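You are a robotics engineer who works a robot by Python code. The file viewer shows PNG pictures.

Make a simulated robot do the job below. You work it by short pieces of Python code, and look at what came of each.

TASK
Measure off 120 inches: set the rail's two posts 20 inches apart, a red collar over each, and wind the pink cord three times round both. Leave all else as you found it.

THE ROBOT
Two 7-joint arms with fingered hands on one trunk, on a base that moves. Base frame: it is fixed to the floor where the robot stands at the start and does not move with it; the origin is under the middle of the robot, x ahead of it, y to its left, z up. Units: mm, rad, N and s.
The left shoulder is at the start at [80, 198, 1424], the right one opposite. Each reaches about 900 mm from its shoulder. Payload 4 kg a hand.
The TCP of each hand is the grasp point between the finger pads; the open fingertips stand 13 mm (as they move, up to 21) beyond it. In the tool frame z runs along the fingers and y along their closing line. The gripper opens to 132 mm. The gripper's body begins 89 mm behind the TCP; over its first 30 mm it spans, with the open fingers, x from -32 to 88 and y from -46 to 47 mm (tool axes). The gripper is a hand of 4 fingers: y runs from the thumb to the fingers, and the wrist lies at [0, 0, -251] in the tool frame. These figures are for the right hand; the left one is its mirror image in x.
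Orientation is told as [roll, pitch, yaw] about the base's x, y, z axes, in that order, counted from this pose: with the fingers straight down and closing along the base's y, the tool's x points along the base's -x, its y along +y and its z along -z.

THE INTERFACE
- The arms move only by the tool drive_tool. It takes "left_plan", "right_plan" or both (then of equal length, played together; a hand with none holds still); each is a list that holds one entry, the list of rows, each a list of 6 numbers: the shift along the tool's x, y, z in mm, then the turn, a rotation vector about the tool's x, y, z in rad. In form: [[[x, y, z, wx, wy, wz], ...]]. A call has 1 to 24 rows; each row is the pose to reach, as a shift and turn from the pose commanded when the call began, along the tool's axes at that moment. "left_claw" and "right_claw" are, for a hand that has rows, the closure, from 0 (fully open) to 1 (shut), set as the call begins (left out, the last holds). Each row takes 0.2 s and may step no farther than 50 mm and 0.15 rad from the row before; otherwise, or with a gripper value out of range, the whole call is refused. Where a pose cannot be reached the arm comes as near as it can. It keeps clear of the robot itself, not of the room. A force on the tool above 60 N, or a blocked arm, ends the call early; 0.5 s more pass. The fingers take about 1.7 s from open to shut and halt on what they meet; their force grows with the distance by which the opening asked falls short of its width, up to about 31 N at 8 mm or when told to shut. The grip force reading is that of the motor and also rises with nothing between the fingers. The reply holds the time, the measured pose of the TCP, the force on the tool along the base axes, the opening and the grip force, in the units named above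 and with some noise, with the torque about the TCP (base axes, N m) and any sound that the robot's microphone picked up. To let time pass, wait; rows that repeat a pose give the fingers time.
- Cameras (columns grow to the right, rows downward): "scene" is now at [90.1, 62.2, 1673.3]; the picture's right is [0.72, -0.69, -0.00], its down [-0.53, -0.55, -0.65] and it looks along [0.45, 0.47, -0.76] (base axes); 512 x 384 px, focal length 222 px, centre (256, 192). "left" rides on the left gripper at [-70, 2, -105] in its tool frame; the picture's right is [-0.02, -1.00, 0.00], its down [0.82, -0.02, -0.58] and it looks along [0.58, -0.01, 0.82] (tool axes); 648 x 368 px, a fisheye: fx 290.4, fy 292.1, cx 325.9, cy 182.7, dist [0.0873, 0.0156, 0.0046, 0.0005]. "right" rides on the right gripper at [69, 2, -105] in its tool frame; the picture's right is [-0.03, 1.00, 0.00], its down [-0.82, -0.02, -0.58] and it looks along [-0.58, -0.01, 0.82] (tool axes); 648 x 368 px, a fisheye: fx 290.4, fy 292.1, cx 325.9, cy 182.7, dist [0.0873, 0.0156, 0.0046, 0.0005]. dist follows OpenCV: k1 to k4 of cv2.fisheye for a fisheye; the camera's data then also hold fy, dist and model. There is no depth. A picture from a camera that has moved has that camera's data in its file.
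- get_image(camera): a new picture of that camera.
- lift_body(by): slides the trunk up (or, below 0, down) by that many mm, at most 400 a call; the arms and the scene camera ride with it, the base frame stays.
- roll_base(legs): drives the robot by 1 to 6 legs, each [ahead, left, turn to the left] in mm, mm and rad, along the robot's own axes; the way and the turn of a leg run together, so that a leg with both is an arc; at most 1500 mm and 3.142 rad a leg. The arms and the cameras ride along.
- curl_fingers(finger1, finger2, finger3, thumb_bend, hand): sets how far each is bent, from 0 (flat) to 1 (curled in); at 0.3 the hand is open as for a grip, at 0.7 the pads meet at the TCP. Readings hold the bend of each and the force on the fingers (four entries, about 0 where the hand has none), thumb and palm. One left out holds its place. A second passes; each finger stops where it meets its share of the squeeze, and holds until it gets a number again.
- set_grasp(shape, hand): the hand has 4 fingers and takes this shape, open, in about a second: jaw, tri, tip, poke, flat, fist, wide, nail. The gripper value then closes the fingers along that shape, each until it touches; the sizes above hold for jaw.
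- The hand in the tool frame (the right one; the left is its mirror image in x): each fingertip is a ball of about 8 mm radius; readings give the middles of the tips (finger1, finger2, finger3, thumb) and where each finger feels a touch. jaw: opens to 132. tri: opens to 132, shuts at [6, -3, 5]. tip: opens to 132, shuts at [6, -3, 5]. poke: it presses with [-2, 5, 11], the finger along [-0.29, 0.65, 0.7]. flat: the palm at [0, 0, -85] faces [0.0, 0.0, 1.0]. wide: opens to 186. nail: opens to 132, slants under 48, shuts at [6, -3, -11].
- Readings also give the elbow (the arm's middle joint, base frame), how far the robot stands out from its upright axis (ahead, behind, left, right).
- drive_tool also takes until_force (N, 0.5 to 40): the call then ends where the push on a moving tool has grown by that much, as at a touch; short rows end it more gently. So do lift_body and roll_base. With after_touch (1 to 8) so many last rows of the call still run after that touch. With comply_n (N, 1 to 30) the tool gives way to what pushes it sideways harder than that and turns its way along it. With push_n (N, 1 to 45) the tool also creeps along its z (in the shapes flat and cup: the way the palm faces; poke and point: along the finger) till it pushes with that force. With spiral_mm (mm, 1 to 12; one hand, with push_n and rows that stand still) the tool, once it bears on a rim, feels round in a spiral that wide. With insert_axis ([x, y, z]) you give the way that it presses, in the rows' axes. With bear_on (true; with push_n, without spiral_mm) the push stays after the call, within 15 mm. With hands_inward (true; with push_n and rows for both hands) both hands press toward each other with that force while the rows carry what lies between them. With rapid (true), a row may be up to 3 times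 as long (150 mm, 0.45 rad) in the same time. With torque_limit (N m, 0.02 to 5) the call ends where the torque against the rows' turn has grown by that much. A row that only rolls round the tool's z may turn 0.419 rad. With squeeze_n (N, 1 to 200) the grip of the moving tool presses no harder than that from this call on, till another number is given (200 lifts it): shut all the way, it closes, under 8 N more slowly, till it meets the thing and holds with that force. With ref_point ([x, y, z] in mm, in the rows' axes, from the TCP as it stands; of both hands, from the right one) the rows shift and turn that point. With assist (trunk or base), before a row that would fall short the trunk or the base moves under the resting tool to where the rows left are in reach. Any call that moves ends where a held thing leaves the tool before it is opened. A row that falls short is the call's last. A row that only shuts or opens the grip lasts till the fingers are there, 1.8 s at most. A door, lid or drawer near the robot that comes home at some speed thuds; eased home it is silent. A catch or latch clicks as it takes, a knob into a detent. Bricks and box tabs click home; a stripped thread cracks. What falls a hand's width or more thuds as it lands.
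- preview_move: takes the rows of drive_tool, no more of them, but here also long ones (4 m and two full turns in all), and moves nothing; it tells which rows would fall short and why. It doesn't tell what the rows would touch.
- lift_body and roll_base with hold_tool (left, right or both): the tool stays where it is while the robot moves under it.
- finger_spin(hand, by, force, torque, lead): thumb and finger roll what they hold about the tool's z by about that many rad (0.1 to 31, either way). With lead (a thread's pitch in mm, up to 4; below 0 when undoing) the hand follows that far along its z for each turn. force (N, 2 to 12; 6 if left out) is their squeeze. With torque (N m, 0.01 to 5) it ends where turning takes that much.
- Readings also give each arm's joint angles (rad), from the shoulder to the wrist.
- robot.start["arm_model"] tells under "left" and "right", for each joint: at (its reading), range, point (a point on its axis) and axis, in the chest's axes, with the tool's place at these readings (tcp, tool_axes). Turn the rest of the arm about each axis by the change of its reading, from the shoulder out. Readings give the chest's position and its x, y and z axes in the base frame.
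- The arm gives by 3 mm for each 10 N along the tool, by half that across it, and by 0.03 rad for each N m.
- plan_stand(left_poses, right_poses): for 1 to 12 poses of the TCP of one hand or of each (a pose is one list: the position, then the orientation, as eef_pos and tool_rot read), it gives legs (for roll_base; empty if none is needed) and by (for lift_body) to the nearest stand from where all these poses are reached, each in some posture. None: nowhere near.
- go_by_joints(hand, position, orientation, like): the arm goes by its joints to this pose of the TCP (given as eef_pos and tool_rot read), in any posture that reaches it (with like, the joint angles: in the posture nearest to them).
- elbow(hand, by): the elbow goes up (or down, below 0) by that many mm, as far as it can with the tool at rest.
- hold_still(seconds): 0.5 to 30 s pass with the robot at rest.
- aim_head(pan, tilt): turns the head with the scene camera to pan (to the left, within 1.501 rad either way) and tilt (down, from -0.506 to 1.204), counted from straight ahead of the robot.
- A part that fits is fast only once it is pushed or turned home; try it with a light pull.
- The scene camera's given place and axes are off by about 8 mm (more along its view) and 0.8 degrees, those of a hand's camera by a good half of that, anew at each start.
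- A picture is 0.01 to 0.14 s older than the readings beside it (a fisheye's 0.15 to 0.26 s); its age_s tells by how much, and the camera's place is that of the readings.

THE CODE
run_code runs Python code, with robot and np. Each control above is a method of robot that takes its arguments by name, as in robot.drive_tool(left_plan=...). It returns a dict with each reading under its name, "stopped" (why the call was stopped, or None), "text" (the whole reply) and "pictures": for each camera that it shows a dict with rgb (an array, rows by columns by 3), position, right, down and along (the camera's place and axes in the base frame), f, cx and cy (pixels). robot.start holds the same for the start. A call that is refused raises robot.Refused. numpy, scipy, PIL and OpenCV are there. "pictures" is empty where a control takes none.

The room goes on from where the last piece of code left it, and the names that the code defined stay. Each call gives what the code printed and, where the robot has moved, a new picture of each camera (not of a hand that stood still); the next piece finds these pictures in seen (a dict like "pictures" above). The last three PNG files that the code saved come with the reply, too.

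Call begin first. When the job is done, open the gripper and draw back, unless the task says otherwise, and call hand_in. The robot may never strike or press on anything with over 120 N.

Request:
begin()

```text
The code runs in /workdir/runs/start0.
time: 0.0
left_eef_pos: [264.9, 376.0, 947.3]
left_tool_rot: [0.001, 0.001, 0.0]
left_force: [0.1, -0.3, -0.1]
left_ft_torque: [0.02, 0.01, 0.01]
left_grip_width: 131.9
left_grasp_force: 0.0
left_shape: jaw
left_bend: [0.3, 0.3, 0.3, 0.3]
left_finger forces: [0.1, 0.0, 0.0, 0.1, 0.1, 0.0]
left_fingertips: [[-18.3, 74.1, 5.6], [17.5, 74.7, 4.8], [17.8, -74.6, 4.9], [-17.9, -73.8, 4.2]]
left_joint angles: [0.766, -0.658, 0.796, 1.78, 0.965, -2.475, 1.77]
left_elbow: [47.1, 168.4, 1129.8]
right_eef_pos: [381.1, 76.8, 947.3]
right_tool_rot: [-0.001, 0.0, 0.001]
right_force: [0.0, 1.4, 0.5]
right_ft_torque: [0.01, 0.03, 0.02]
right_grip_width: 131.7
right_grasp_force: 0.1
right_shape: jaw
right_bend: [0.3, 0.3, 0.3, 0.3]
right_finger forces: [0.0, 0.1, 0.1, 0.1, 0.0, 0.0]
right_fingertips: [[17.8, 74.3, 5.6], [-17.8, 73.8, 4.7], [-17.8, -73.7, 5.0], [18.6, -73.9, 4.5]]
right_joint angles: [-0.74, 0.051, 0.37, 1.538, 2.11, 2.56, 1.279]
right_elbow: [160.3, -120.9, 1117.7]
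trunk travel left (down, up): [-833.0, 7.0]
robot x, y, heading: [1.4, 0.5, -0.002]
stands out: [433.0, 275.0, 459.0, 292.0]
chest position: [2.2, 1.4, 1423.7]
chest axes: [[1.0, 0.0, -0.0011], [0.0, 1.0, -0.0009], [0.0011, 0.0009, 1.0]]
head pan, tilt: [0.806, 0.866]
at 0 s; pictures: scene, right, left
```

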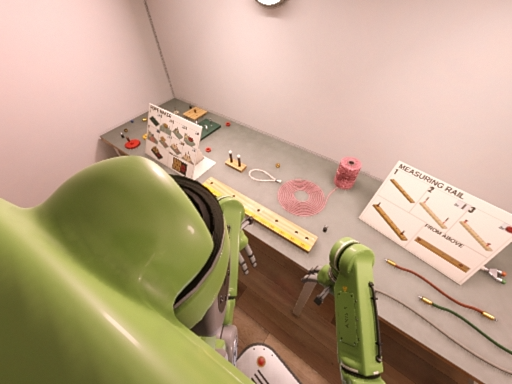

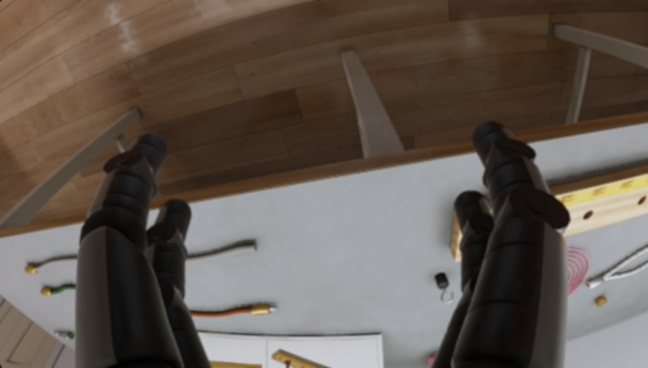

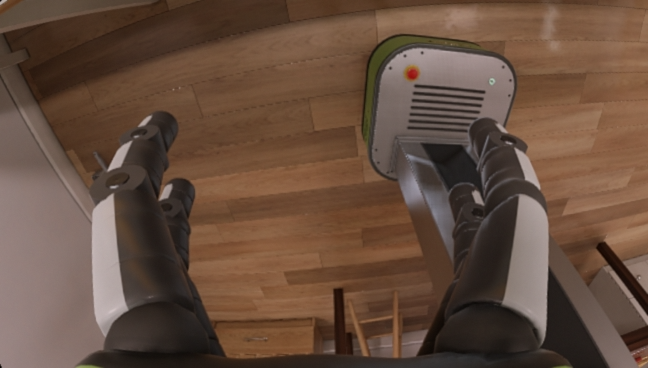

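```python
import time
from PIL import Image
print(robot.start.keys())
for k,p in robot.start['pictures'].items():
    print(k,{a:(b if a!='rgb' else b.shape) for a,b in p.items()})
print(robot.start['arm_model'])
im=Image.fromarray(robot.start['pictures']['scene']['rgb'])
im.crop((90,90,512,330)).resize((422*3,240*3),Image.LANCZOS).save('a.png')
print([m for m in dir(robot) if not m.startswith('_')])
```

```text
dict_keys(['stopped', 'text', 'time', 'left_eef_pos', 'left_tool_rot', 'left_force', 'left_ft_torque', 'left_grip_width', 'left_grasp_force', 'left_shape', 'left_bend', 'left_finger forces', 'left_fingertips', 'left_joint angles', 'left_elbow', 'right_eef_pos', 'right_tool_rot', 'right_force', 'right_ft_torque', 'right_grip_width', 'right_grasp_force', 'right_shape', 'right_bend', 'right_finger forces', 'right_fingertips', 'right_joint angles', 'right_elbow', 'trunk travel left (down, up)', 'robot x, y, heading', 'stands out', 'chest position', 'chest axes', 'head pan, tilt', 'pictures', 'arm_model'])
scene {'position': array([  90.1,   62.2, 1673.3]), 'right': array([ 7.212e-01, -6.927e-01, -2.000e-04]), 'down': array([-0.5284, -0.5499, -0.6468]), 'along': array([ 0.448 ,  0.4665, -0.7627]), 'f': 222.1, 'cx': 256.0, 'cy': 192.0, 'age_s': 0.026, 'rgb': (384, 512, 3)}
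right {'position': array([ 311.1,   76.2, 1052.6]), 'right': array([2.600e-02, 9.997e-01, 5.000e-04]), 'down': array([ 0.8167, -0.0215,  0.5766]), 'along': array([ 0.5764, -0.0146, -0.817 ]), 'f': 290.4, 'cx': 325.9, 'cy': 182.7, 'fy': 292.1, 'dist': array([0.0873, 0.0156, 0.0046, 0.0005]), 'model': 'fisheye', 'age_s': 0.195, 'rgb': (368, 648, 3)}
left {'position': array([ 335.4,  376. , 1051.7]), 'right': array([ 2.410e-02, -9.997e-01, -4.000e-04]), 'down': array([-0.8153, -0.0199,  0.5788]), 'along': array([-0.5786, -0.0136, -0.8154]), 'f': 290.4, 'cx': 325.9, 'cy': 182.7, 'fy': 292.1, 'dist': array([0.0873, 0.0156, 0.0046, 0.0005]), 'model': 'fisheye', 'age_s': 0.229, 'rgb': (368, 648, 3)}
{'left': {'at': [0.76637, -0.65869, 0.79604, 1.78024, 0.96464, -2.47505, 1.76924], 'range': [[-1.8675, 1.8675], [-1.15192, 2.16421], [-0.45379, 1.65806], [0.03491, 2.56563], [-2.86234, 2.86234], [-2.86234, 2.86234], [-3.00197, 3.00197]], 'point': [[78.3, 196.1, 100.5], [78.4, 196.2, 0.4], [4.5, 125.1, -132.5], [47.0, 165.9, -293.9], [122.0, 238.1, -294.5], [262.5, 373.3, -223.7], [262.6, 373.5, -293.7]], 'axis': [[-0.0011, -0.0009, 1.0], [0.6935, -0.7205, 0.0001], [0.6935, -0.7205, 0.0001], [0.6935, -0.7205, 0.0001], [-0.6773, -0.6519, -0.3411], [-0.1716, -0.8498, 0.4984], [-0.0012, -0.0018, 1.0]], 'slides': [False, False, False, False, False, False, False], 'tcp': [262.8, 373.8, -475.0], 'tool_axes': [[-1.0, 0.0003, -0.0012], [0.0003, 1.0, 0.0018], [0.0012, 0.0018, -1.0]]}, 'right': {'at': [-0.73985, 0.05079, 0.36966, 1.53746, 2.1101, 2.56075, 1.27933], 'range': [[-1.8675, 1.8675], [-1.15192, 2.16421], [-0.45379, 1.65806], [0.03491, 2.56563], [-2.86234, 2.86234], [-2.86234, 2.86234], [-3.00197, 3.00197]], 'point': [[78.3, -198.9, 100.1], [78.4, -198.8, 0.0], [84.9, -192.9, -167.7],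 [160.0, -124.4, -306.1], [236.8, -54.3, -302.5], [378.6, 75.2, -223.9], [378.7, 75.3, -293.9]], 'axis': [[0.0011, 0.0009, -1.0], [0.6742, -0.7385, 0.0001], [0.6742, -0.7385, 0.0001], [0.6742, -0.7385, 0.0001], [0.6835, 0.624, 0.3789], [0.25, 0.8303, -0.4981], [0.0013, 0.002, -1.0]], 'slides': [False, False, False, False, False, False, False], 'tcp': [379.0, 75.7, -475.2], 'tool_axes': [[-1.0, 0.0006, -0.0013], [0.0006, 1.0, 0.002], [0.0013, 0.002, -1.0]]}}
['Refused', 'start']
at 0 s; pictures: a.png
```

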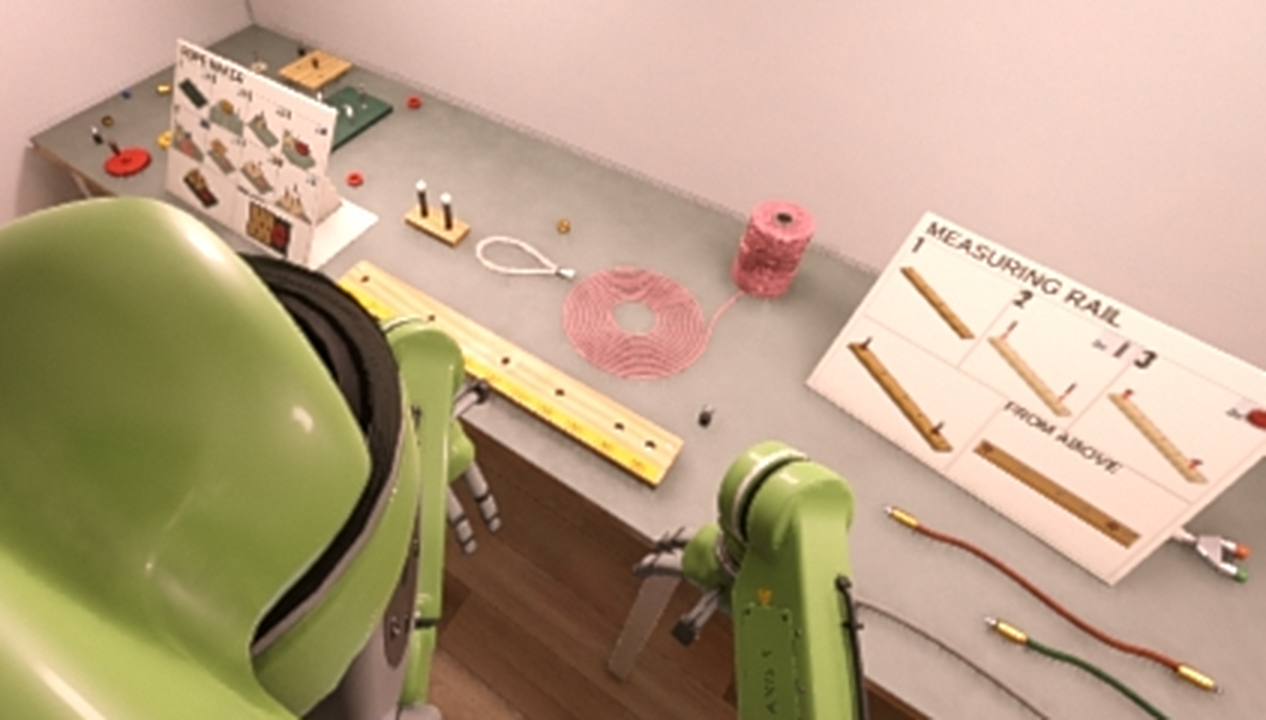

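```python
import cv2, pickle, os
from scipy.spatial.transform import Rotation as Rot
from PIL import Image, ImageDraw
np.set_printoptions(precision=3,suppress=True,linewidth=160)
def camR(p): return np.array([p['right'],p['down'],p['along']]).T
def ray(p,u,v):
    if p.get('model')=='fisheye':
        x=(u-p['cx'])/p['f']; y=(v-p['cy'])/p['fy']
        td=np.hypot(x,y); k=p['dist']; t=td
        for i in range(20):
            fv=t*(1+k[0]*t**2+k[1]*t**4+k[2]*t**6+k[3]*t**8)-td
            t-=fv/(1+3*k[0]*t**2+5*k[1]*t**4+7*k[2]*t**6+9*k[3]*t**8)
        d=np.array([np.sin(t)*x/max(td,1e-9),np.sin(t)*y/max(td,1e-9),np.cos(t)])
    else:
        d=np.array([(u-p['cx'])/p['f'],(v-p['cy'])/p['f'],1.]); d/=np.linalg.norm(d)
    d=camR(p)@d
    return d/np.linalg.norm(d)
def proj(p,X):
    X=np.asarray(X,float); c=(X-p['position'])@camR(p)
    if p.get('model')=='fisheye':
        r=np.hypot(c[...,0],c[...,1]); t=np.arctan2(r,c[...,2]); k=p['dist']
        td=t*(1+k[0]*t**2+k[1]*t**4+k[2]*t**6+k[3]*t**8); s=td/np.maximum(r,1e-9)
        return np.stack([p['cx']+p['f']*s*c[...,0],p['cy']+p['fy']*s*c[...,1]],-1)
    return np.stack([p['cx']+p['f']*c[...,0]/c[...,2],p['cy']+p['f']*c[...,1]/c[...,2]],-1)
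def onz(p,u,v,z):
    d=ray(p,u,v); return p['position']+d*(z-p['position'][2])/d[2]
def tri(obs):
    A=np.zeros((3,3));b=np.zeros(3)
    for p,u,v in obs:
        d=ray(p,u,v);M=np.eye(3)-np.outer(d,d);A+=M;b+=M@p['position']
    X=np.linalg.solve(A,b)
    return X,[np.round(proj(p,X)-[u,v],1) for p,u,v in obs]
def crop(p,box,s,name):
    im=Image.fromarray(p['rgb']).crop(box); im.resize((im.width*s,im.height*s),Image.BICUBIC).save(name)
def ortho(p,z,x0,x1,y0,y1,s=2,name=None,grid=50):
    # view from above: up = +x, left = +y
    xs=np.arange(x1,x0,-1/s); ys=np.arange(y1,y0,-1/s)
    Y,X=np.meshgrid(ys,xs); P=np.stack([X,Y,np.full_like(X,z)],-1)
    uv=proj(p,P).astype(np.float32)
    im=cv2.remap(p['rgb'],uv[...,0],uv[...,1],cv2.INTER_CUBIC)
    if name:
        I=Image.fromarray(im); d=ImageDraw.Draw(I)
        if grid:
            for x in np.arange(np.ceil(x0/grid)*grid,x1,grid):
                r=(x1-x)*s; d.line([(0,r),(12,r)],fill=(0,0,255)); d.text((14,r-5),str(int(x)),fill=(0,0,255))
                for y in np.arange(np.ceil(y0/grid)*grid,y1,grid):
                    c=(y1-y)*s; d.line([(c-2,r),(c+2,r)],fill=(0,0,255)); d.line([(c,r-2),(c,r+2)],fill=(0,0,255))
            for y in np.arange(np.ceil(y0/grid)*grid,y1,grid):
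                c=(y1-y)*s; d.line([(c,0),(c,12)],fill=(0,0,255)); d.text((c-8,14),str(int(y)),fill=(0,0,255))
        I.save(name)
    return im
S=robot.start['pictures']
print(tri([(S['scene'],325,229),(S['right'],441,282)]))
print(tri([(S['scene'],277.7,165.3),(S['right'],600,301)]))
print(tri([(S['scene'],386.3,260),(S['right'],275,309)]))
```

```text
(array([658.278, 225.378, 818.822]), [array([-1.9, -0.2]), array([-4.8,  2.9])])
(array([806.112, 644.23 , 820.193]), [array([-1.4,  0.5]), array([-2.5,  3.1])])
(array([737.388, -27.545, 800.499]), [array([-1.7, -1.9]), array([-5.3, -1.3])])
at 0 s; pictures: none, as the robot has not moved
```

```python
ortho(S['scene'],810,300,1200,-400,1500,s=0.7,name='a.png',grid=100)
for uv in [(99,137),(317,272),(390,331),(440,384),(175,98),(380,180)]: print(uv,onz(S['scene'],*uv,810))
```

```text
(99, 137) [ 189.047 1627.662  810.   ]
(317, 272) [485.235 129.979 810.   ]
(390, 331) [ 498.547 -156.343  810.   ]
(440, 384) [ 474.529 -318.346  810.   ]
(175, 98) [ 811.661 1743.07   810.   ]
(380, 180) [1132.894  192.041  810.   ]
at 0 s; pictures: a.png
```

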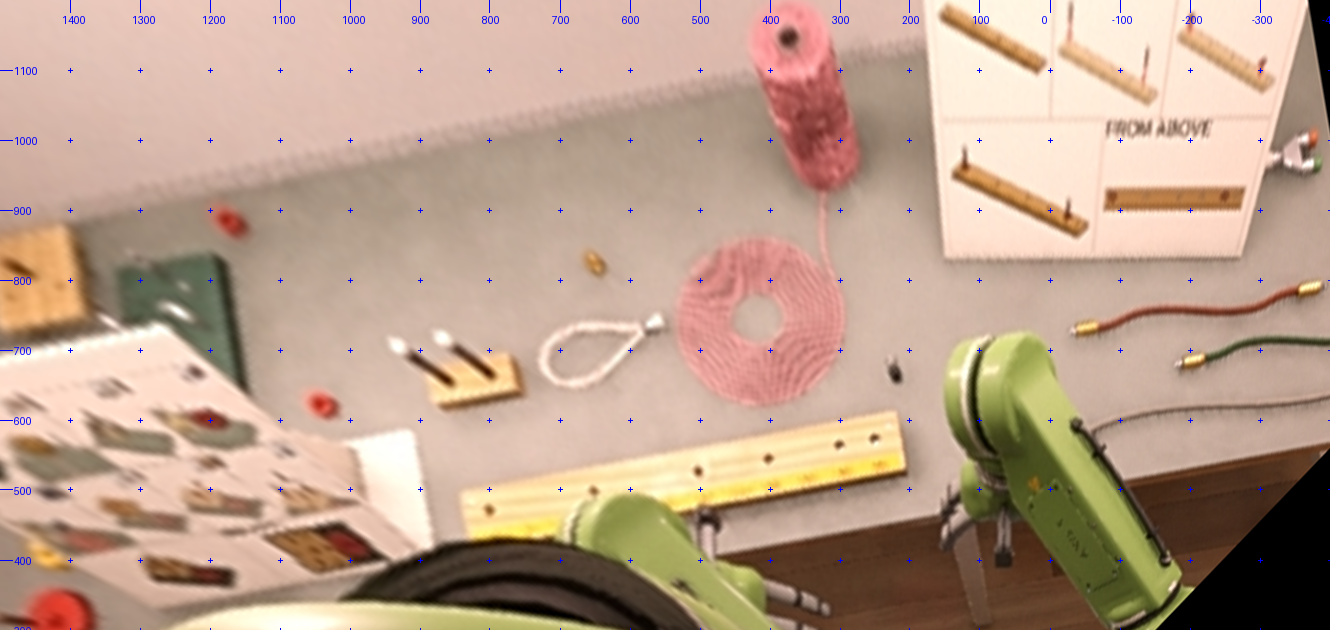

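```python
R0=np.diag([-1.,1,-1])
def rpy2R(r): return Rot.from_euler('xyz',r).as_matrix()@R0
def R2rpy(R): return Rot.from_matrix(R@R0).as_euler('xyz')
last=dict(robot.start)
def upd(r):
    for k,v in r.items():
        if k!='pictures': last[k]=v
    return r
def pose(h): return np.array(last[h+'_eef_pos'],float), rpy2R(last[h+'_tool_rot'])
def st(h=None):
    for hh in ([h] if h else ['left','right']):
        print(hh,'pos',last[hh+'_eef_pos'],'rot',last[hh+'_tool_rot'],'F',last[hh+'_force'],'w',last[hh+'_grip_width'],'gf',last[hh+'_grasp_force'],'ff',last[hh+'_finger forces'])
    if last.get('stopped'): print('STOPPED',last['stopped'])
def img(c):
    r=robot.get_image(camera=c); upd(r); return r['pictures'][c]
ims=[]
for pan,tilt in [(1.4,0.7),(0,0.8),(-1.2,0.7)]:
    r=upd(robot.aim_head(pan=pan,tilt=tilt)); print(r['pictures'].keys())
    ims.append(r['pictures']['scene'] if 'scene' in r['pictures'] else img('scene'))
Image.fromarray(np.hstack([i['rgb'] for i in ims])).save('a.png')
print(r['text'])
```

```text
dict_keys([])
dict_keys([])
dict_keys([])
time: 5.1
left_eef_pos: [265.3, 376.1, 947.6]
left_tool_rot: [0.001, 0.001, 0.0]
left_force: [-0.5, -0.1, 0.0]
left_ft_torque: [-0.03, -0.02, -0.02]
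left_grip_width: 131.9
left_grasp_force: 0.1
left_shape: jaw
left_bend: [0.3, 0.3, 0.3, 0.3]
left_finger forces: [0.0, 0.0, 0.1, 0.1, 0.0, 0.0]
left_fingertips: [[-18.3, 74.1, 5.6], [17.5, 74.7, 4.8], [17.8, -74.6, 4.9], [-17.9, -73.8, 4.2]]
left_joint angles: [0.766, -0.658, 0.799, 1.777, 0.967, -2.478, 1.773]
left_elbow: [51.0, 169.4, 1130.0]
right_eef_pos: [381.5, 76.9, 947.7]
right_tool_rot: [-0.001, 0.001, 0.001]
right_force: [-0.3, -0.1, -0.2]
right_ft_torque: [0.01, -0.02, 0.03]
right_grip_width: 131.7
right_grasp_force: 0.0
right_shape: jaw
right_bend: [0.3, 0.3, 0.3, 0.3]
right_finger forces: [0.0, 0.1, 0.0, 0.0, 0.0, 0.1]
right_fingertips: [[17.8, 74.3, 5.6], [-17.8, 73.8, 4.7], [-17.8, -73.7, 5.0], [18.6, -73.9, 4.5]]
right_joint angles: [-0.74, 0.052, 0.372, 1.534, 2.107, 2.564, 1.276]
right_elbow: [164.4, -121.9, 1116.1]
trunk travel left (down, up): [-833.0, 7.0]
robot x, y, heading: [1.4, 0.5, -0.002]
stands out: [434.0, 275.0, 459.0, 292.0]
chest position: [2.2, 1.3, 1423.7]
chest axes: [[1.0, 0.0, -0.0011], [0.0, 1.0, -0.0009], [0.0011, 0.0009, 1.0]]
head pan, tilt: [-1.199, 0.702]
at 5 s; pictures: scene, a.png
```

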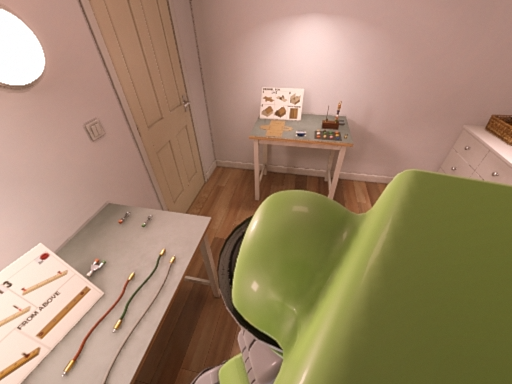

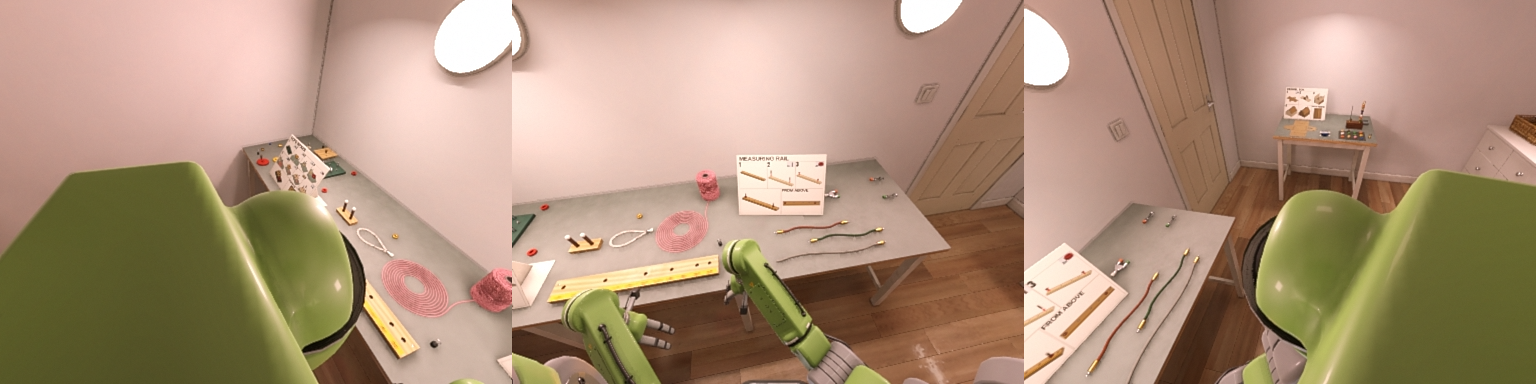

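```python
def rows_for(h,way,step=40,astep=0.13,p0=None,R0_=None):
    """way: list of (pos,R). returns list of absolute poses interpolated"""
    p,R=pose(h)
    if p0 is not None: p,R=p0,R0_
    out=[]
    for q,Q in way:
        q=p if q is None else np.asarray(q,float); Q=R if Q is None else Q
        rv=Rot.from_matrix(R.T@Q).as_rotvec()
        n=max(1,int(np.ceil(max(np.linalg.norm(q-p)/step,np.linalg.norm(rv)/astep))))
        for i in range(1,n+1):
            out.append((p+(q-p)*i/n,R@Rot.from_rotvec(rv*i/n).as_matrix()))
        p,R=q,Q
    return out
def rel(p,R,poses):
    return [[*map(float,R.T@(q-p)),*map(float,Rot.from_matrix(R.T@Q).as_rotvec())] for q,Q in poses]
def go(h,way,step=40,astep=0.13,claw=None,hold=0,verbose=True,**kw):
    if isinstance(way,tuple): way=[way]
    poses=rows_for(h,way,step,astep); poses+= [poses[-1]]*hold
    r=None
    while poses:
        ch,poses=poses[:24],poses[24:]
        p,R=pose(h)
        a={h+'_plan':[rel(p,R,ch)]}
        if claw is not None: a[h+'_claw']=claw
        r=upd(robot.drive_tool(**a,**kw))
        if r['stopped']: break
    p,R=pose(h); q,Q=ch[-1]
    err=np.linalg.norm(p-q); ae=np.linalg.norm(Rot.from_matrix(R.T@Q).as_rotvec())
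    if verbose or r['stopped'] or err>4: 
        st(h); print('  err %.1f mm %.3f rad'%(err,ae), extra(r))
    return r
def extra(r):
    keys=('time','left_','right_','trunk travel','robot x','stands out','chest ','head pan')
    return [l for l in r['text'].split('\n') if not l.startswith(keys)]
def prev(h,way):
    if isinstance(way,tuple): way=[way]
    p,R=pose(h)
    poses=[(p if q is None else np.asarray(q,float),R if Q is None else Q) for q,Q in way]
    r=robot.preview_move(**{h+'_plan':[rel(p,R,poses)]}); print(r['text']); return r
def O(r=0,p=0,y=0): return rpy2R([r,p,y])
upd(robot.aim_head(pan=0,tilt=0.85))
prev('right',[([400,-50,1100],O()),([560,-70,1100],O(0,-0.6,0))])
prev('left',[([265,376,1100],O())])
```

```text
right hand would fall short: row 1 (row 1: joint 3, 6 at its end (1 is at the shoulder); short by 6.0 mm and 0.0 rad; another posture of the arm reaches the last pose; with assist the robot looks for a place from which the rows are in reach)
right fingertips at the last pose, as now bent (base frame): [[546.0, 3.0, 1086.0], [576.0, 3.0, 1106.0], [576.0, -145.0, 1106.0], [546.0, -145.0, 1086.0]]
left hand would fall short: row 1 (row 1: the arm would meet the robot's body; short by 104.0 mm and 0.0 rad; no clear posture reaches the last pose from here; it does with the base -200.0 mm ahead and 0.0 to the left; it does with the tool turned by [0.0, -0.524, 0.0] rad about the base axes; with assist the robot looks for a place from which the rows are in reach)
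left fingertips at the last pose, as now bent (base frame): [[281.0, 448.0, 1096.0], [245.0, 448.0, 1096.0], [245.0, 300.0, 1095.0], [281.0, 300.0, 1095.0]]
at 7 s; pictures: scene
```

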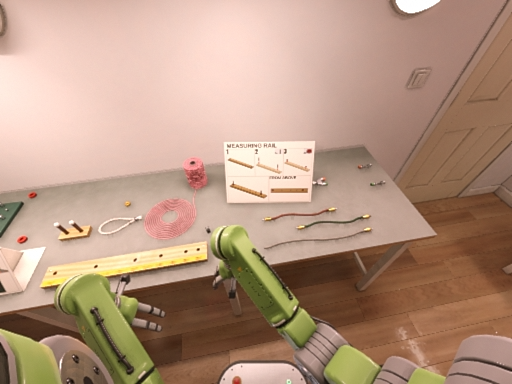

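```python
prev('right',[([450,0,1000],O(0,-0.3,0)),([700,-70,1050],O(0,-0.5,0))])
r=go('right',[([450,0,1000],O(0,-0.3,0)),([700,-70,1050],O(0,-0.5,0))])
p=img('right'); Image.fromarray(p['rgb'][::-1,::-1]).resize((1296,736),Image.BICUBIC).save('a.png')
```

```text
every row is in reach
right fingertips at the last pose, as now bent (base frame): [[685.0, 3.0, 1038.0], [717.0, 3.0, 1055.0], [716.0, -145.0, 1055.0], [685.0, -145.0, 1037.0]]
right pos [695.2, -73.6, 1048.6] rot [-0.002, -0.501, -0.001] F [-0.3, -0.9, 0.7] w 131.7 gf 0.1 ff [0.0, 0.0, 0.0, 0.1, 0.0, 0.0]
  err 6.2 mm 0.003 rad ["right joints allow a turn about the tool's z of: [1.745, -4.189]"]
at 10 s; pictures: scene, right, a.png
```

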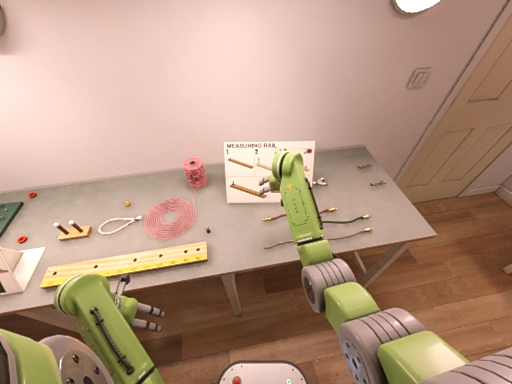

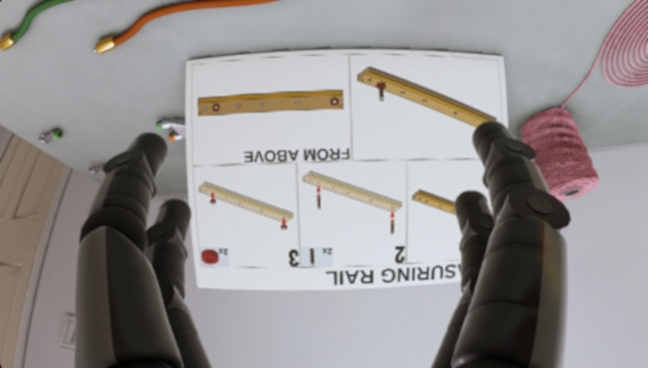

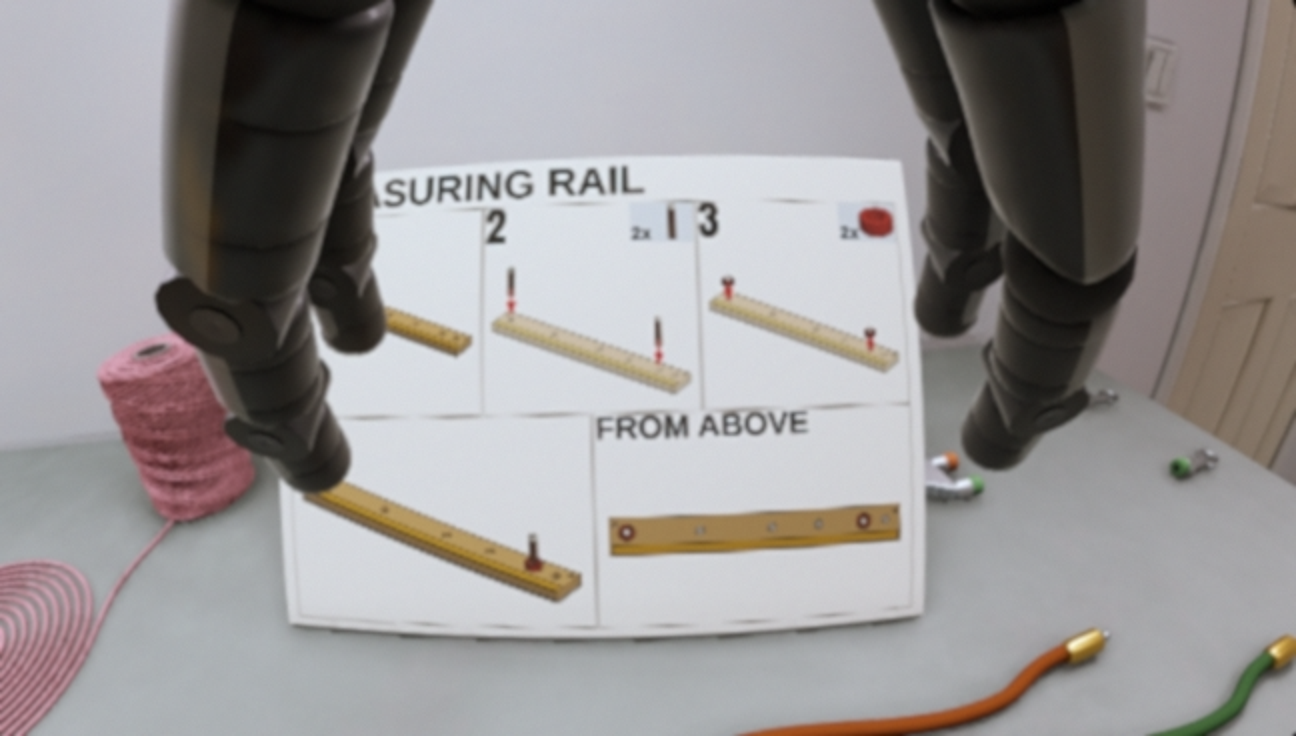

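```python
card=p
r=go('right',[([520,-150,1050],O(0,-0.3,0))])
prev('left',[([420,300,1020],O(0,-0.3,0))])
r=go('left',[([420,300,1020],O(0,-0.3,0))])
sc=img('scene')
for uv in [(236,313),(360,290),(262,362),(0,305),(436,235)]: print(uv,onz(sc,*uv,0),onz(sc,*uv,805))
```

```text
right pos [526.4, -145.8, 1050.8] rot [0.0, -0.306, 0.0] F [-0.7, -0.3, -0.1] w 131.7 gf 0.1 ff [0.0, 0.0, 0.1, 0.0, 0.0, 0.0]
  err 7.7 mm 0.006 rad ["right joints allow a turn about the tool's z of: [2.443, -4.014]"]
every row is in reach
left fingertips at the last pose, as now bent (base frame): [[439.0, 375.0, 1021.0], [405.0, 375.0, 1011.0], [405.0, 227.0, 1011.0], [439.0, 227.0, 1021.0]]
left pos [418.5, 302.2, 1022.2] rot [0.0, -0.305, 0.001] F [-0.2, 0.9, 0.1] w 131.9 gf 0.0 ff [0.0, 0.0, 0.1, 0.0, 0.1, 0.1]
  err 3.5 mm 0.005 rad ["left joints allow a turn about the tool's z of: [5.411, -0.873]"]
(236, 313) [491.167 135.019   0.   ] [311.427  70.179 805.   ]
(360, 290) [ 639.715 -750.801    0.   ] [ 388.425 -388.977  805.   ]
(262, 362) [227.018 -36.085   0.   ] [174.508 -18.512 805.   ]
(0, 305) [ 542.31  1770.107    0.   ] [337.936 917.708 805.   ]
(436, 235) [ 1089.88  -1540.158     0.   ] [ 621.764 -798.131  805.   ]
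at 14 s; pictures: scene, right, left
```

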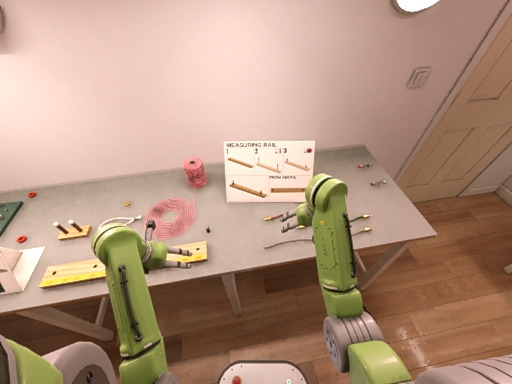

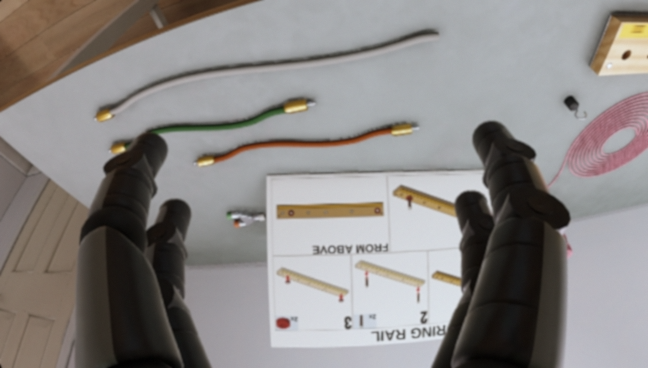

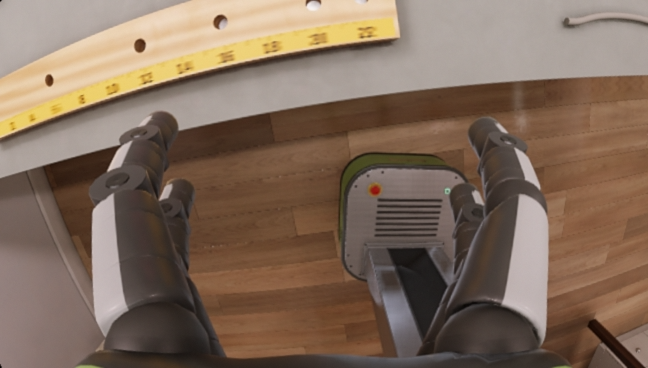

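```python
r=go('left',[([450,230,1050],O(0,0,-1.5)),([450,200,1050],O(0,0,-3.0))],hold=2)
r=upd(robot.roll_base(legs=[[0,0,0.18],[60,450,0]])); print(r['text'])
```

```text
left pos [450.2, 199.9, 1051.0] rot [0.004, -0.002, -2.99] F [-0.6, 0.0, 0.0] w 131.9 gf 0.1 ff [0.0, 0.1, 0.0, 0.0, 0.0, 0.1]
  err 1.0 mm 0.011 rad ["left joints allow a turn about the tool's z of: [2.793, -3.491]"]
time: 24.8
left_eef_pos: [384.2, 735.2, 1048.7]
left_tool_rot: [0.003, -0.004, -2.81]
left_force: [0.4, 0.2, -0.1]
left_ft_torque: [-0.02, 0.01, -0.01]
left_grip_width: 131.9
left_grasp_force: 0.1
left_shape: jaw
left_bend: [0.3, 0.3, 0.3, 0.3]
left_finger forces: [0.0, 0.0, 0.1, 0.0, 0.0, 0.1]
left_fingertips: [[-18.3, 74.1, 5.6], [17.5, 74.7, 4.8], [17.8, -74.6, 4.9], [-17.9, -73.8, 4.2]]
left_joint angles: [0.007, -0.483, 1.384, 1.1, 1.121, -2.665, -0.309]
left_elbow: [94.1, 681.0, 1208.0]
right_eef_pos: [521.8, 411.0, 1053.0]
right_tool_rot: [0.002, -0.3, 0.181]
right_force: [-0.3, 0.7, -1.1]
right_ft_torque: [0.01, -0.02, 0.02]
right_grip_width: 131.7
right_grasp_force: 0.1
right_shape: jaw
right_bend: [0.3, 0.3, 0.3, 0.3]
right_finger forces: [0.0, 0.0, 0.0, 0.0, 0.0, 0.0]
right_fingertips: [[17.8, 74.3, 5.6], [-17.8, 73.8, 4.7], [-17.8, -73.7, 5.0], [18.6, -73.9, 4.5]]
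right_joint angles: [-0.136, -0.007, 0.503, 1.737, 2.11, 2.508, 0.696]
right_elbow: [196.6, 312.3, 1135.2]
trunk travel left (down, up): [-842.0, -2.0]
robot x, y, heading: [-20.6, 456.4, 0.181]
stands out: [556.0, 275.0, 287.0, 275.0]
chest position: [-20.6, 459.9, 1433.3]
chest axes: [[0.9835, 0.1807, -0.0022], [-0.1807, 0.9835, -0.0012], [0.002, 0.0015, 1.0]]
head pan, tilt: [0.0, 0.85]
at 25 s; pictures: scene, right, left
```

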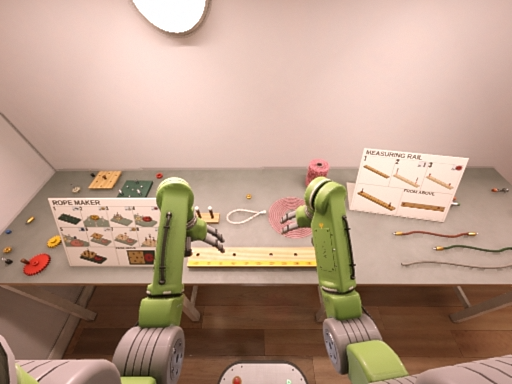

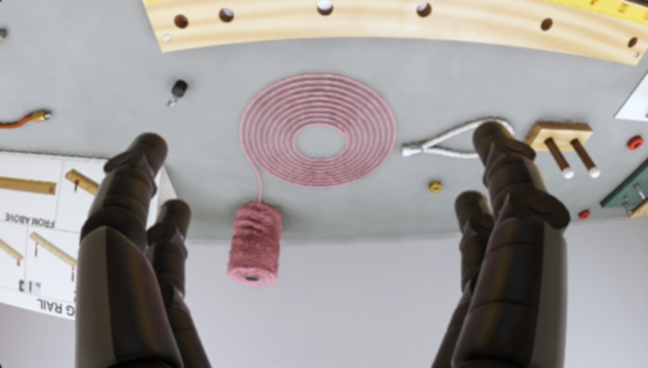

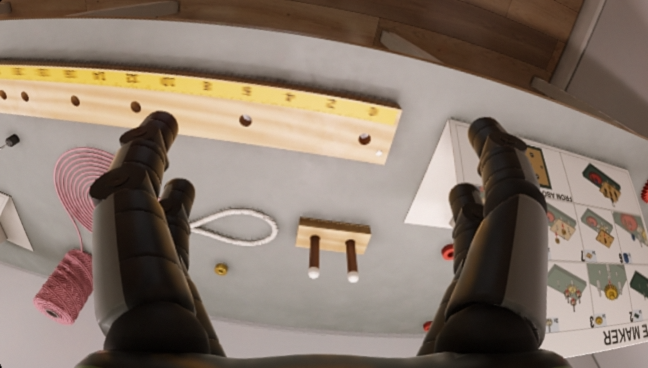

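```python
A=0.18
RT=Rot.from_euler('z',A).as_matrix()   # table->base
def cv(p):
    q=dict(p)
    for k in ('position','right','down','along'): q[k]=RT.T@np.array(p[k],float)
    return q
def pose(h): return RT.T@np.array(last[h+'_eef_pos'],float), RT.T@rpy2R(last[h+'_tool_rot'])
def force(h): return RT.T@np.array(last[h+'_force'],float)
def st(h=None):
    for hh in ([h] if h else ['left','right']):
        p,R=pose(hh)
        print(hh,'T pos',p.round(1),'rot',R2rpy(R),'F',force(hh).round(1),'w',last[hh+'_grip_width'],'gf',last[hh+'_grasp_force'],'ff',last[hh+'_finger forces'])
    if last.get('stopped'): print('STOPPED',last['stopped'])
def img(c):
    r=robot.get_image(camera=c); upd(r); return cv(r['pictures'][c])
def show(p,name='a.png',s=2,flip=False):
    a=p['rgb'][::-1,::-1] if flip else p['rgb']
    Image.fromarray(a).resize((a.shape[1]*s,a.shape[0]*s),Image.BICUBIC).save(name)
L1=img('left');R1=img('right');S1=img('scene')
show(L1,'a.png');show(R1,'b.png');crop(S1,(0,140,400,300),3,'c.png')
st()
```

```text
left T pos [ 509.6  654.5 1048.7] rot [ 0.003 -0.004 -2.99 ] F [ 0.4  0.1 -0.1] w 131.9 gf 0.1 ff [0.0, 0.0, 0.1, 0.0, 0.0, 0.1]
right T pos [ 587.   310.9 1053. ] rot [ 0.002 -0.3    0.001] F [-0.2  0.7 -1.1] w 131.7 gf 0.1 ff [0.0, 0.0, 0.0, 0.0, 0.0, 0.0]
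at 25 s; pictures: a.png, b.png, c.png
```

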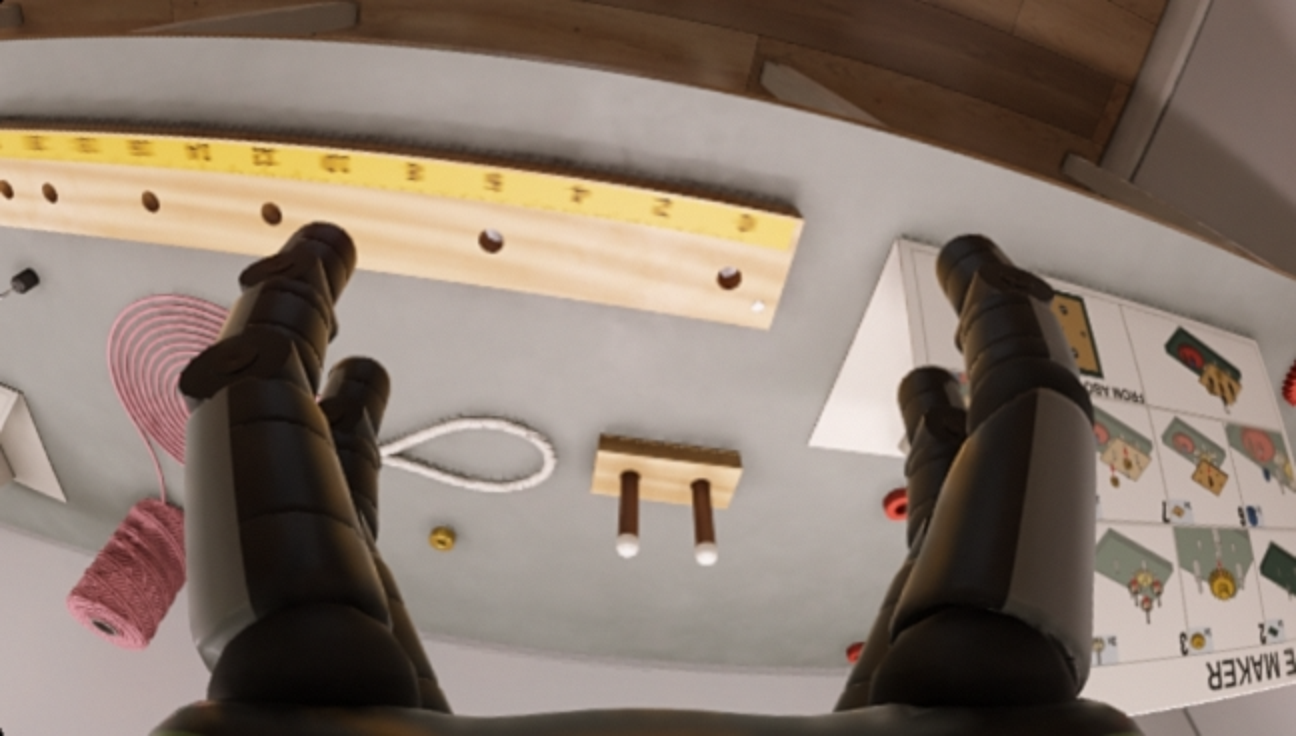

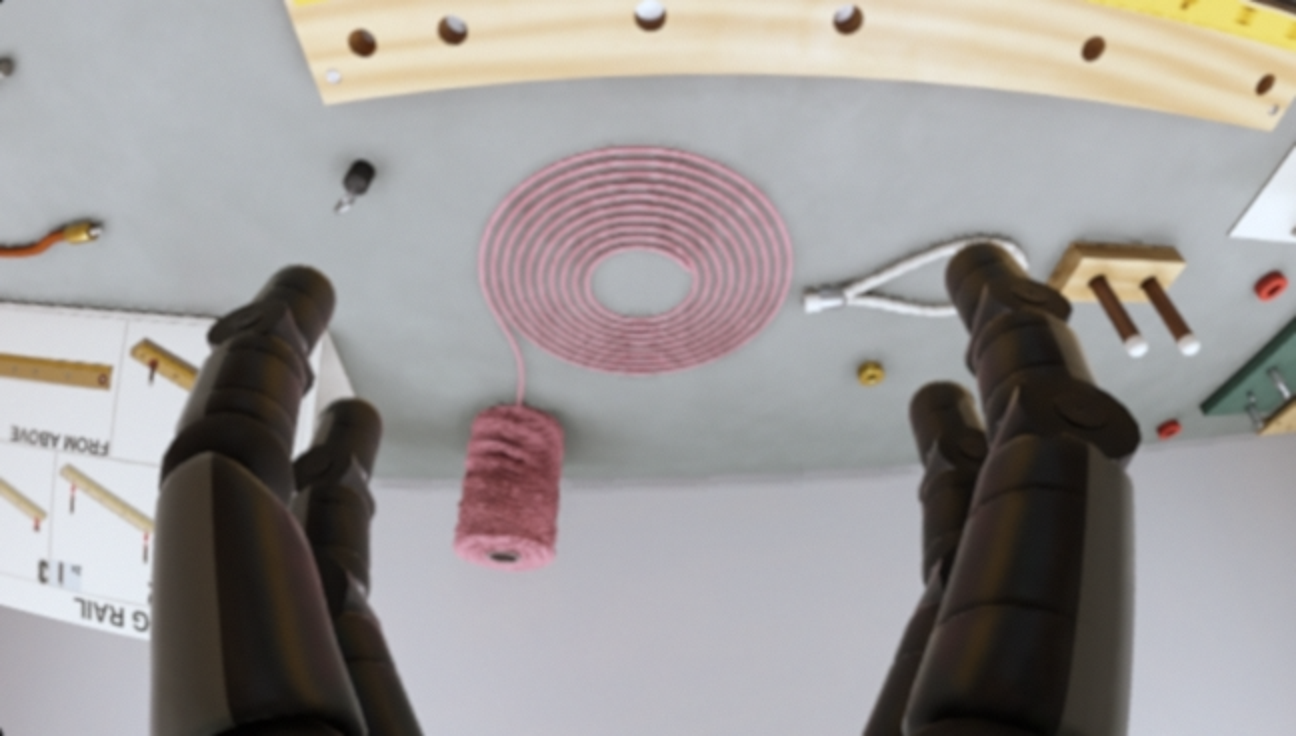

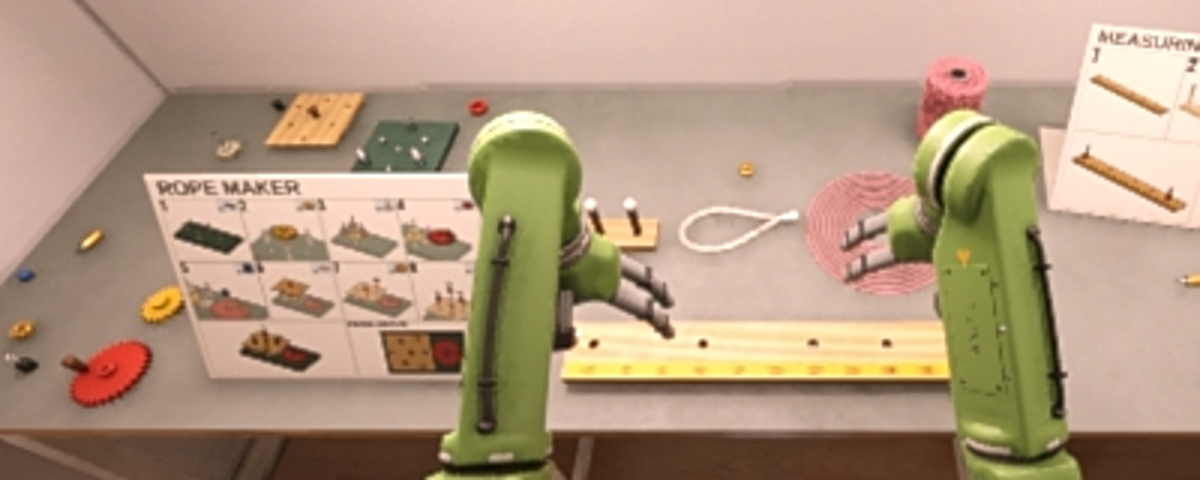

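```python
print(tri([(L1,729/2,279/2),(R1,1265/2,84/2)]))
print(tri([(L1,490/2,240/2),(R1,1093/2,48/2)]))
print(tri([(L1,272/2,213/2),(R1,848/2,19/2)]))
print(tri([(L1,151/2,201/2),(R1,650/2,14/2)]))
print(tri([(L1,50/2,193/2),(R1,453/2,29/2)]))
print('post',tri([(L1,627/2,546/2),(R1,1136/2,346/2)]))
print('post',tri([(L1,706/2,554/2),(R1,1189/2,345/2)]))
print('brass',tri([(L1,442/2,539/2),(R1,871/2,374/2)]))
r=go('right',[([560,100,1080],O(0,-0.3,0))],hold=2)
r=go('left',[([700,420,960],O(0,0,-np.pi))],hold=2)
L2=img('left');show(L2)
```

```text
(array([592.544, 717.959, 829.536]), [array([ 0. , -0.4]), array([-0. ,  0.4])])
(array([593.28 , 567.991, 826.763]), [array([-0. , -0.1]), array([-0.,  0.])])
(array([595.418, 415.338, 821.909]), [array([-0. , -0.1]), array([0. , 0.1])])
(array([596.605, 310.1  , 818.6  ]), [array([-0. , -0.5]), array([0.1, 0.6])])
(array([598.343, 202.866, 816.075]), [array([-0.1, -0.5]), array([0.2, 0.7])])
post (array([785.017, 684.926, 892.955]), [array([-0.1,  1.3]), array([-0.1, -1.2])])
post (array([783.77 , 743.789, 893.618]), [array([-0.1,  1.3]), array([-0.1, -1.2])])
brass (array([926.255, 516.593, 808.687]), [array([-0.2,  1.1]), array([-0. , -1.2])])
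right T pos [ 560.7  100.3 1076.1] rot [ 0.003 -0.3   -0.001] F [0.1 0.5 0.3] w 131.7 gf 0.0 ff [0.1, 0.1, 0.1, 0.0, 0.0, 0.1]
  err 4.0 mm 0.003 rad ["right joints allow a turn about the tool's z of: [2.967, -3.491]"]
left T pos [702.9 420.7 959.4] rot [-0.006  0.004 -3.138] F [ 0.7 -0.4 -0.4] w 131.9 gf 0.1 ff [0.0, 0.0, 0.0, 0.1, 0.0, 0.0]
  err 3.0 mm 0.008 rad ["left joints allow a turn about the tool's z of: [2.269, -3.665]"]
at 31 s; pictures: scene, right, left, a.png
```

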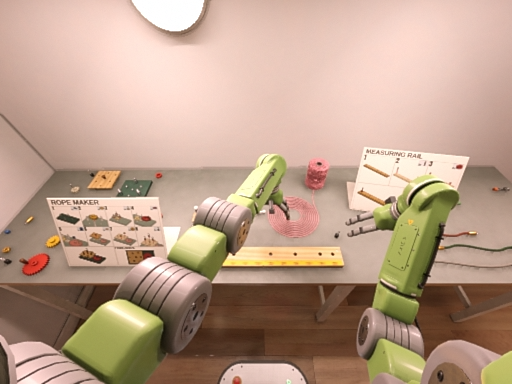

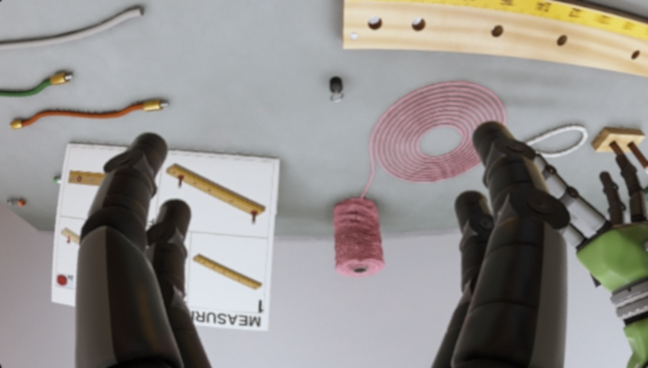

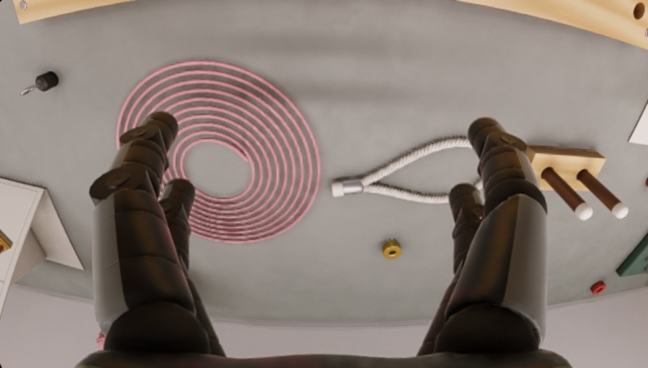

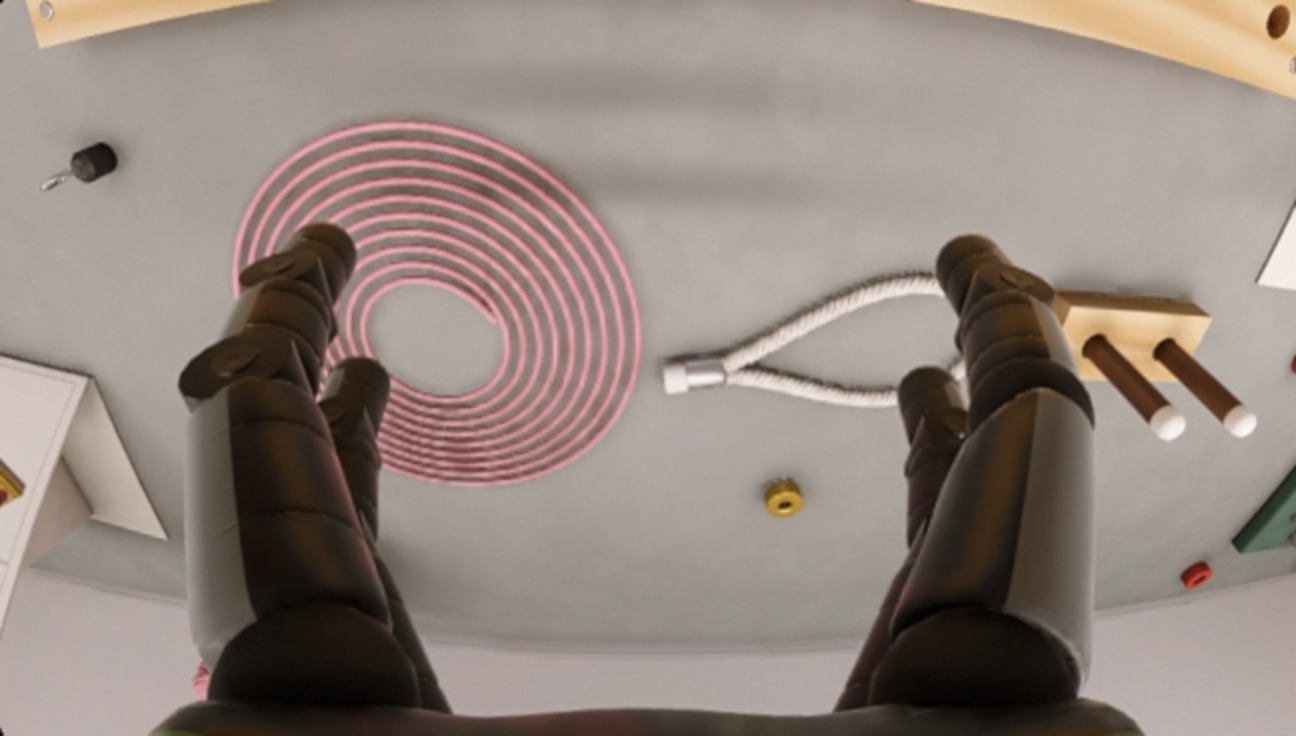

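```python
print('card corners',onz(L1,899/2,238/2,803),onz(L1,808/2,446/2,803))
S2=img('scene')
print('card bottom',onz(S2,68,266,803),onz(S2,170,266,803))
print('top-left',tri([(S['scene'],149,103),(S2,48,198)]), 'top-right',tri([(S['scene'],202,127),(S2,159,197)]))
print('collar1',tri([(S['scene'],208,149.7),(R1,1271/2,286/2)]))
print('collar2',tri([(S2,159.5,175.5),(R1,1169/2,429/2),(L2,1197/2,576/2)]))
views=[]
def snap(h):
    robot.hold_still(seconds=0.5)
    p=img(h); p['tcp']=pose(h); p['h']=h; return p
for P,o in [([620,450,930],O(0,0,-np.pi)),([600,560,930],O(0,0,-np.pi/2)),([620,450,930],O(0,0,-0.2))]:
    prev('left',(P,o))
```

```text
card corners [552.5   830.714 803.   ] [742.182 828.62  803.   ]
card bottom [ 545.387 1216.882  803.   ] [545.481 802.646 803.   ]
top-left (array([ 331.888,  727.514, 1397.387]), [array([  5.9, -22.3]), array([13., 44.])]) top-right (array([ 443.965,  655.145, 1282.832]), [array([  6.9, -13.9]), array([ 2.1, 23.8])])
collar1 (array([ 762.854, 1096.421,  737.518]), [array([13.7, -5. ]), array([ 29.3, -30.6])])
collar2 (array([1041.723,  978.126,  830.266]), [array([ 0.1, -0.4]), array([-1.1,  0.2]), array([ 1.5, -1.4])])
every row is in reach
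left fingertips at the last pose, as now bent (base frame): [[522.0, 477.0, 928.0], [557.0, 484.0, 928.0], [531.0, 630.0, 927.0], [496.0, 623.0, 927.0]]
every row is in reach
left fingertips at the last pose, as now bent (base frame): [[564.0, 653.0, 927.0], [557.0, 689.0, 926.0], [412.0, 663.0, 927.0], [418.0, 628.0, 927.0]]
every row is in reach
left fingertips at the last pose, as now bent (base frame): [[546.0, 627.0, 927.0], [510.0, 628.0, 927.0], [507.0, 480.0, 928.0], [543.0, 479.0, 928.0]]
at 31 s; pictures: scene
```

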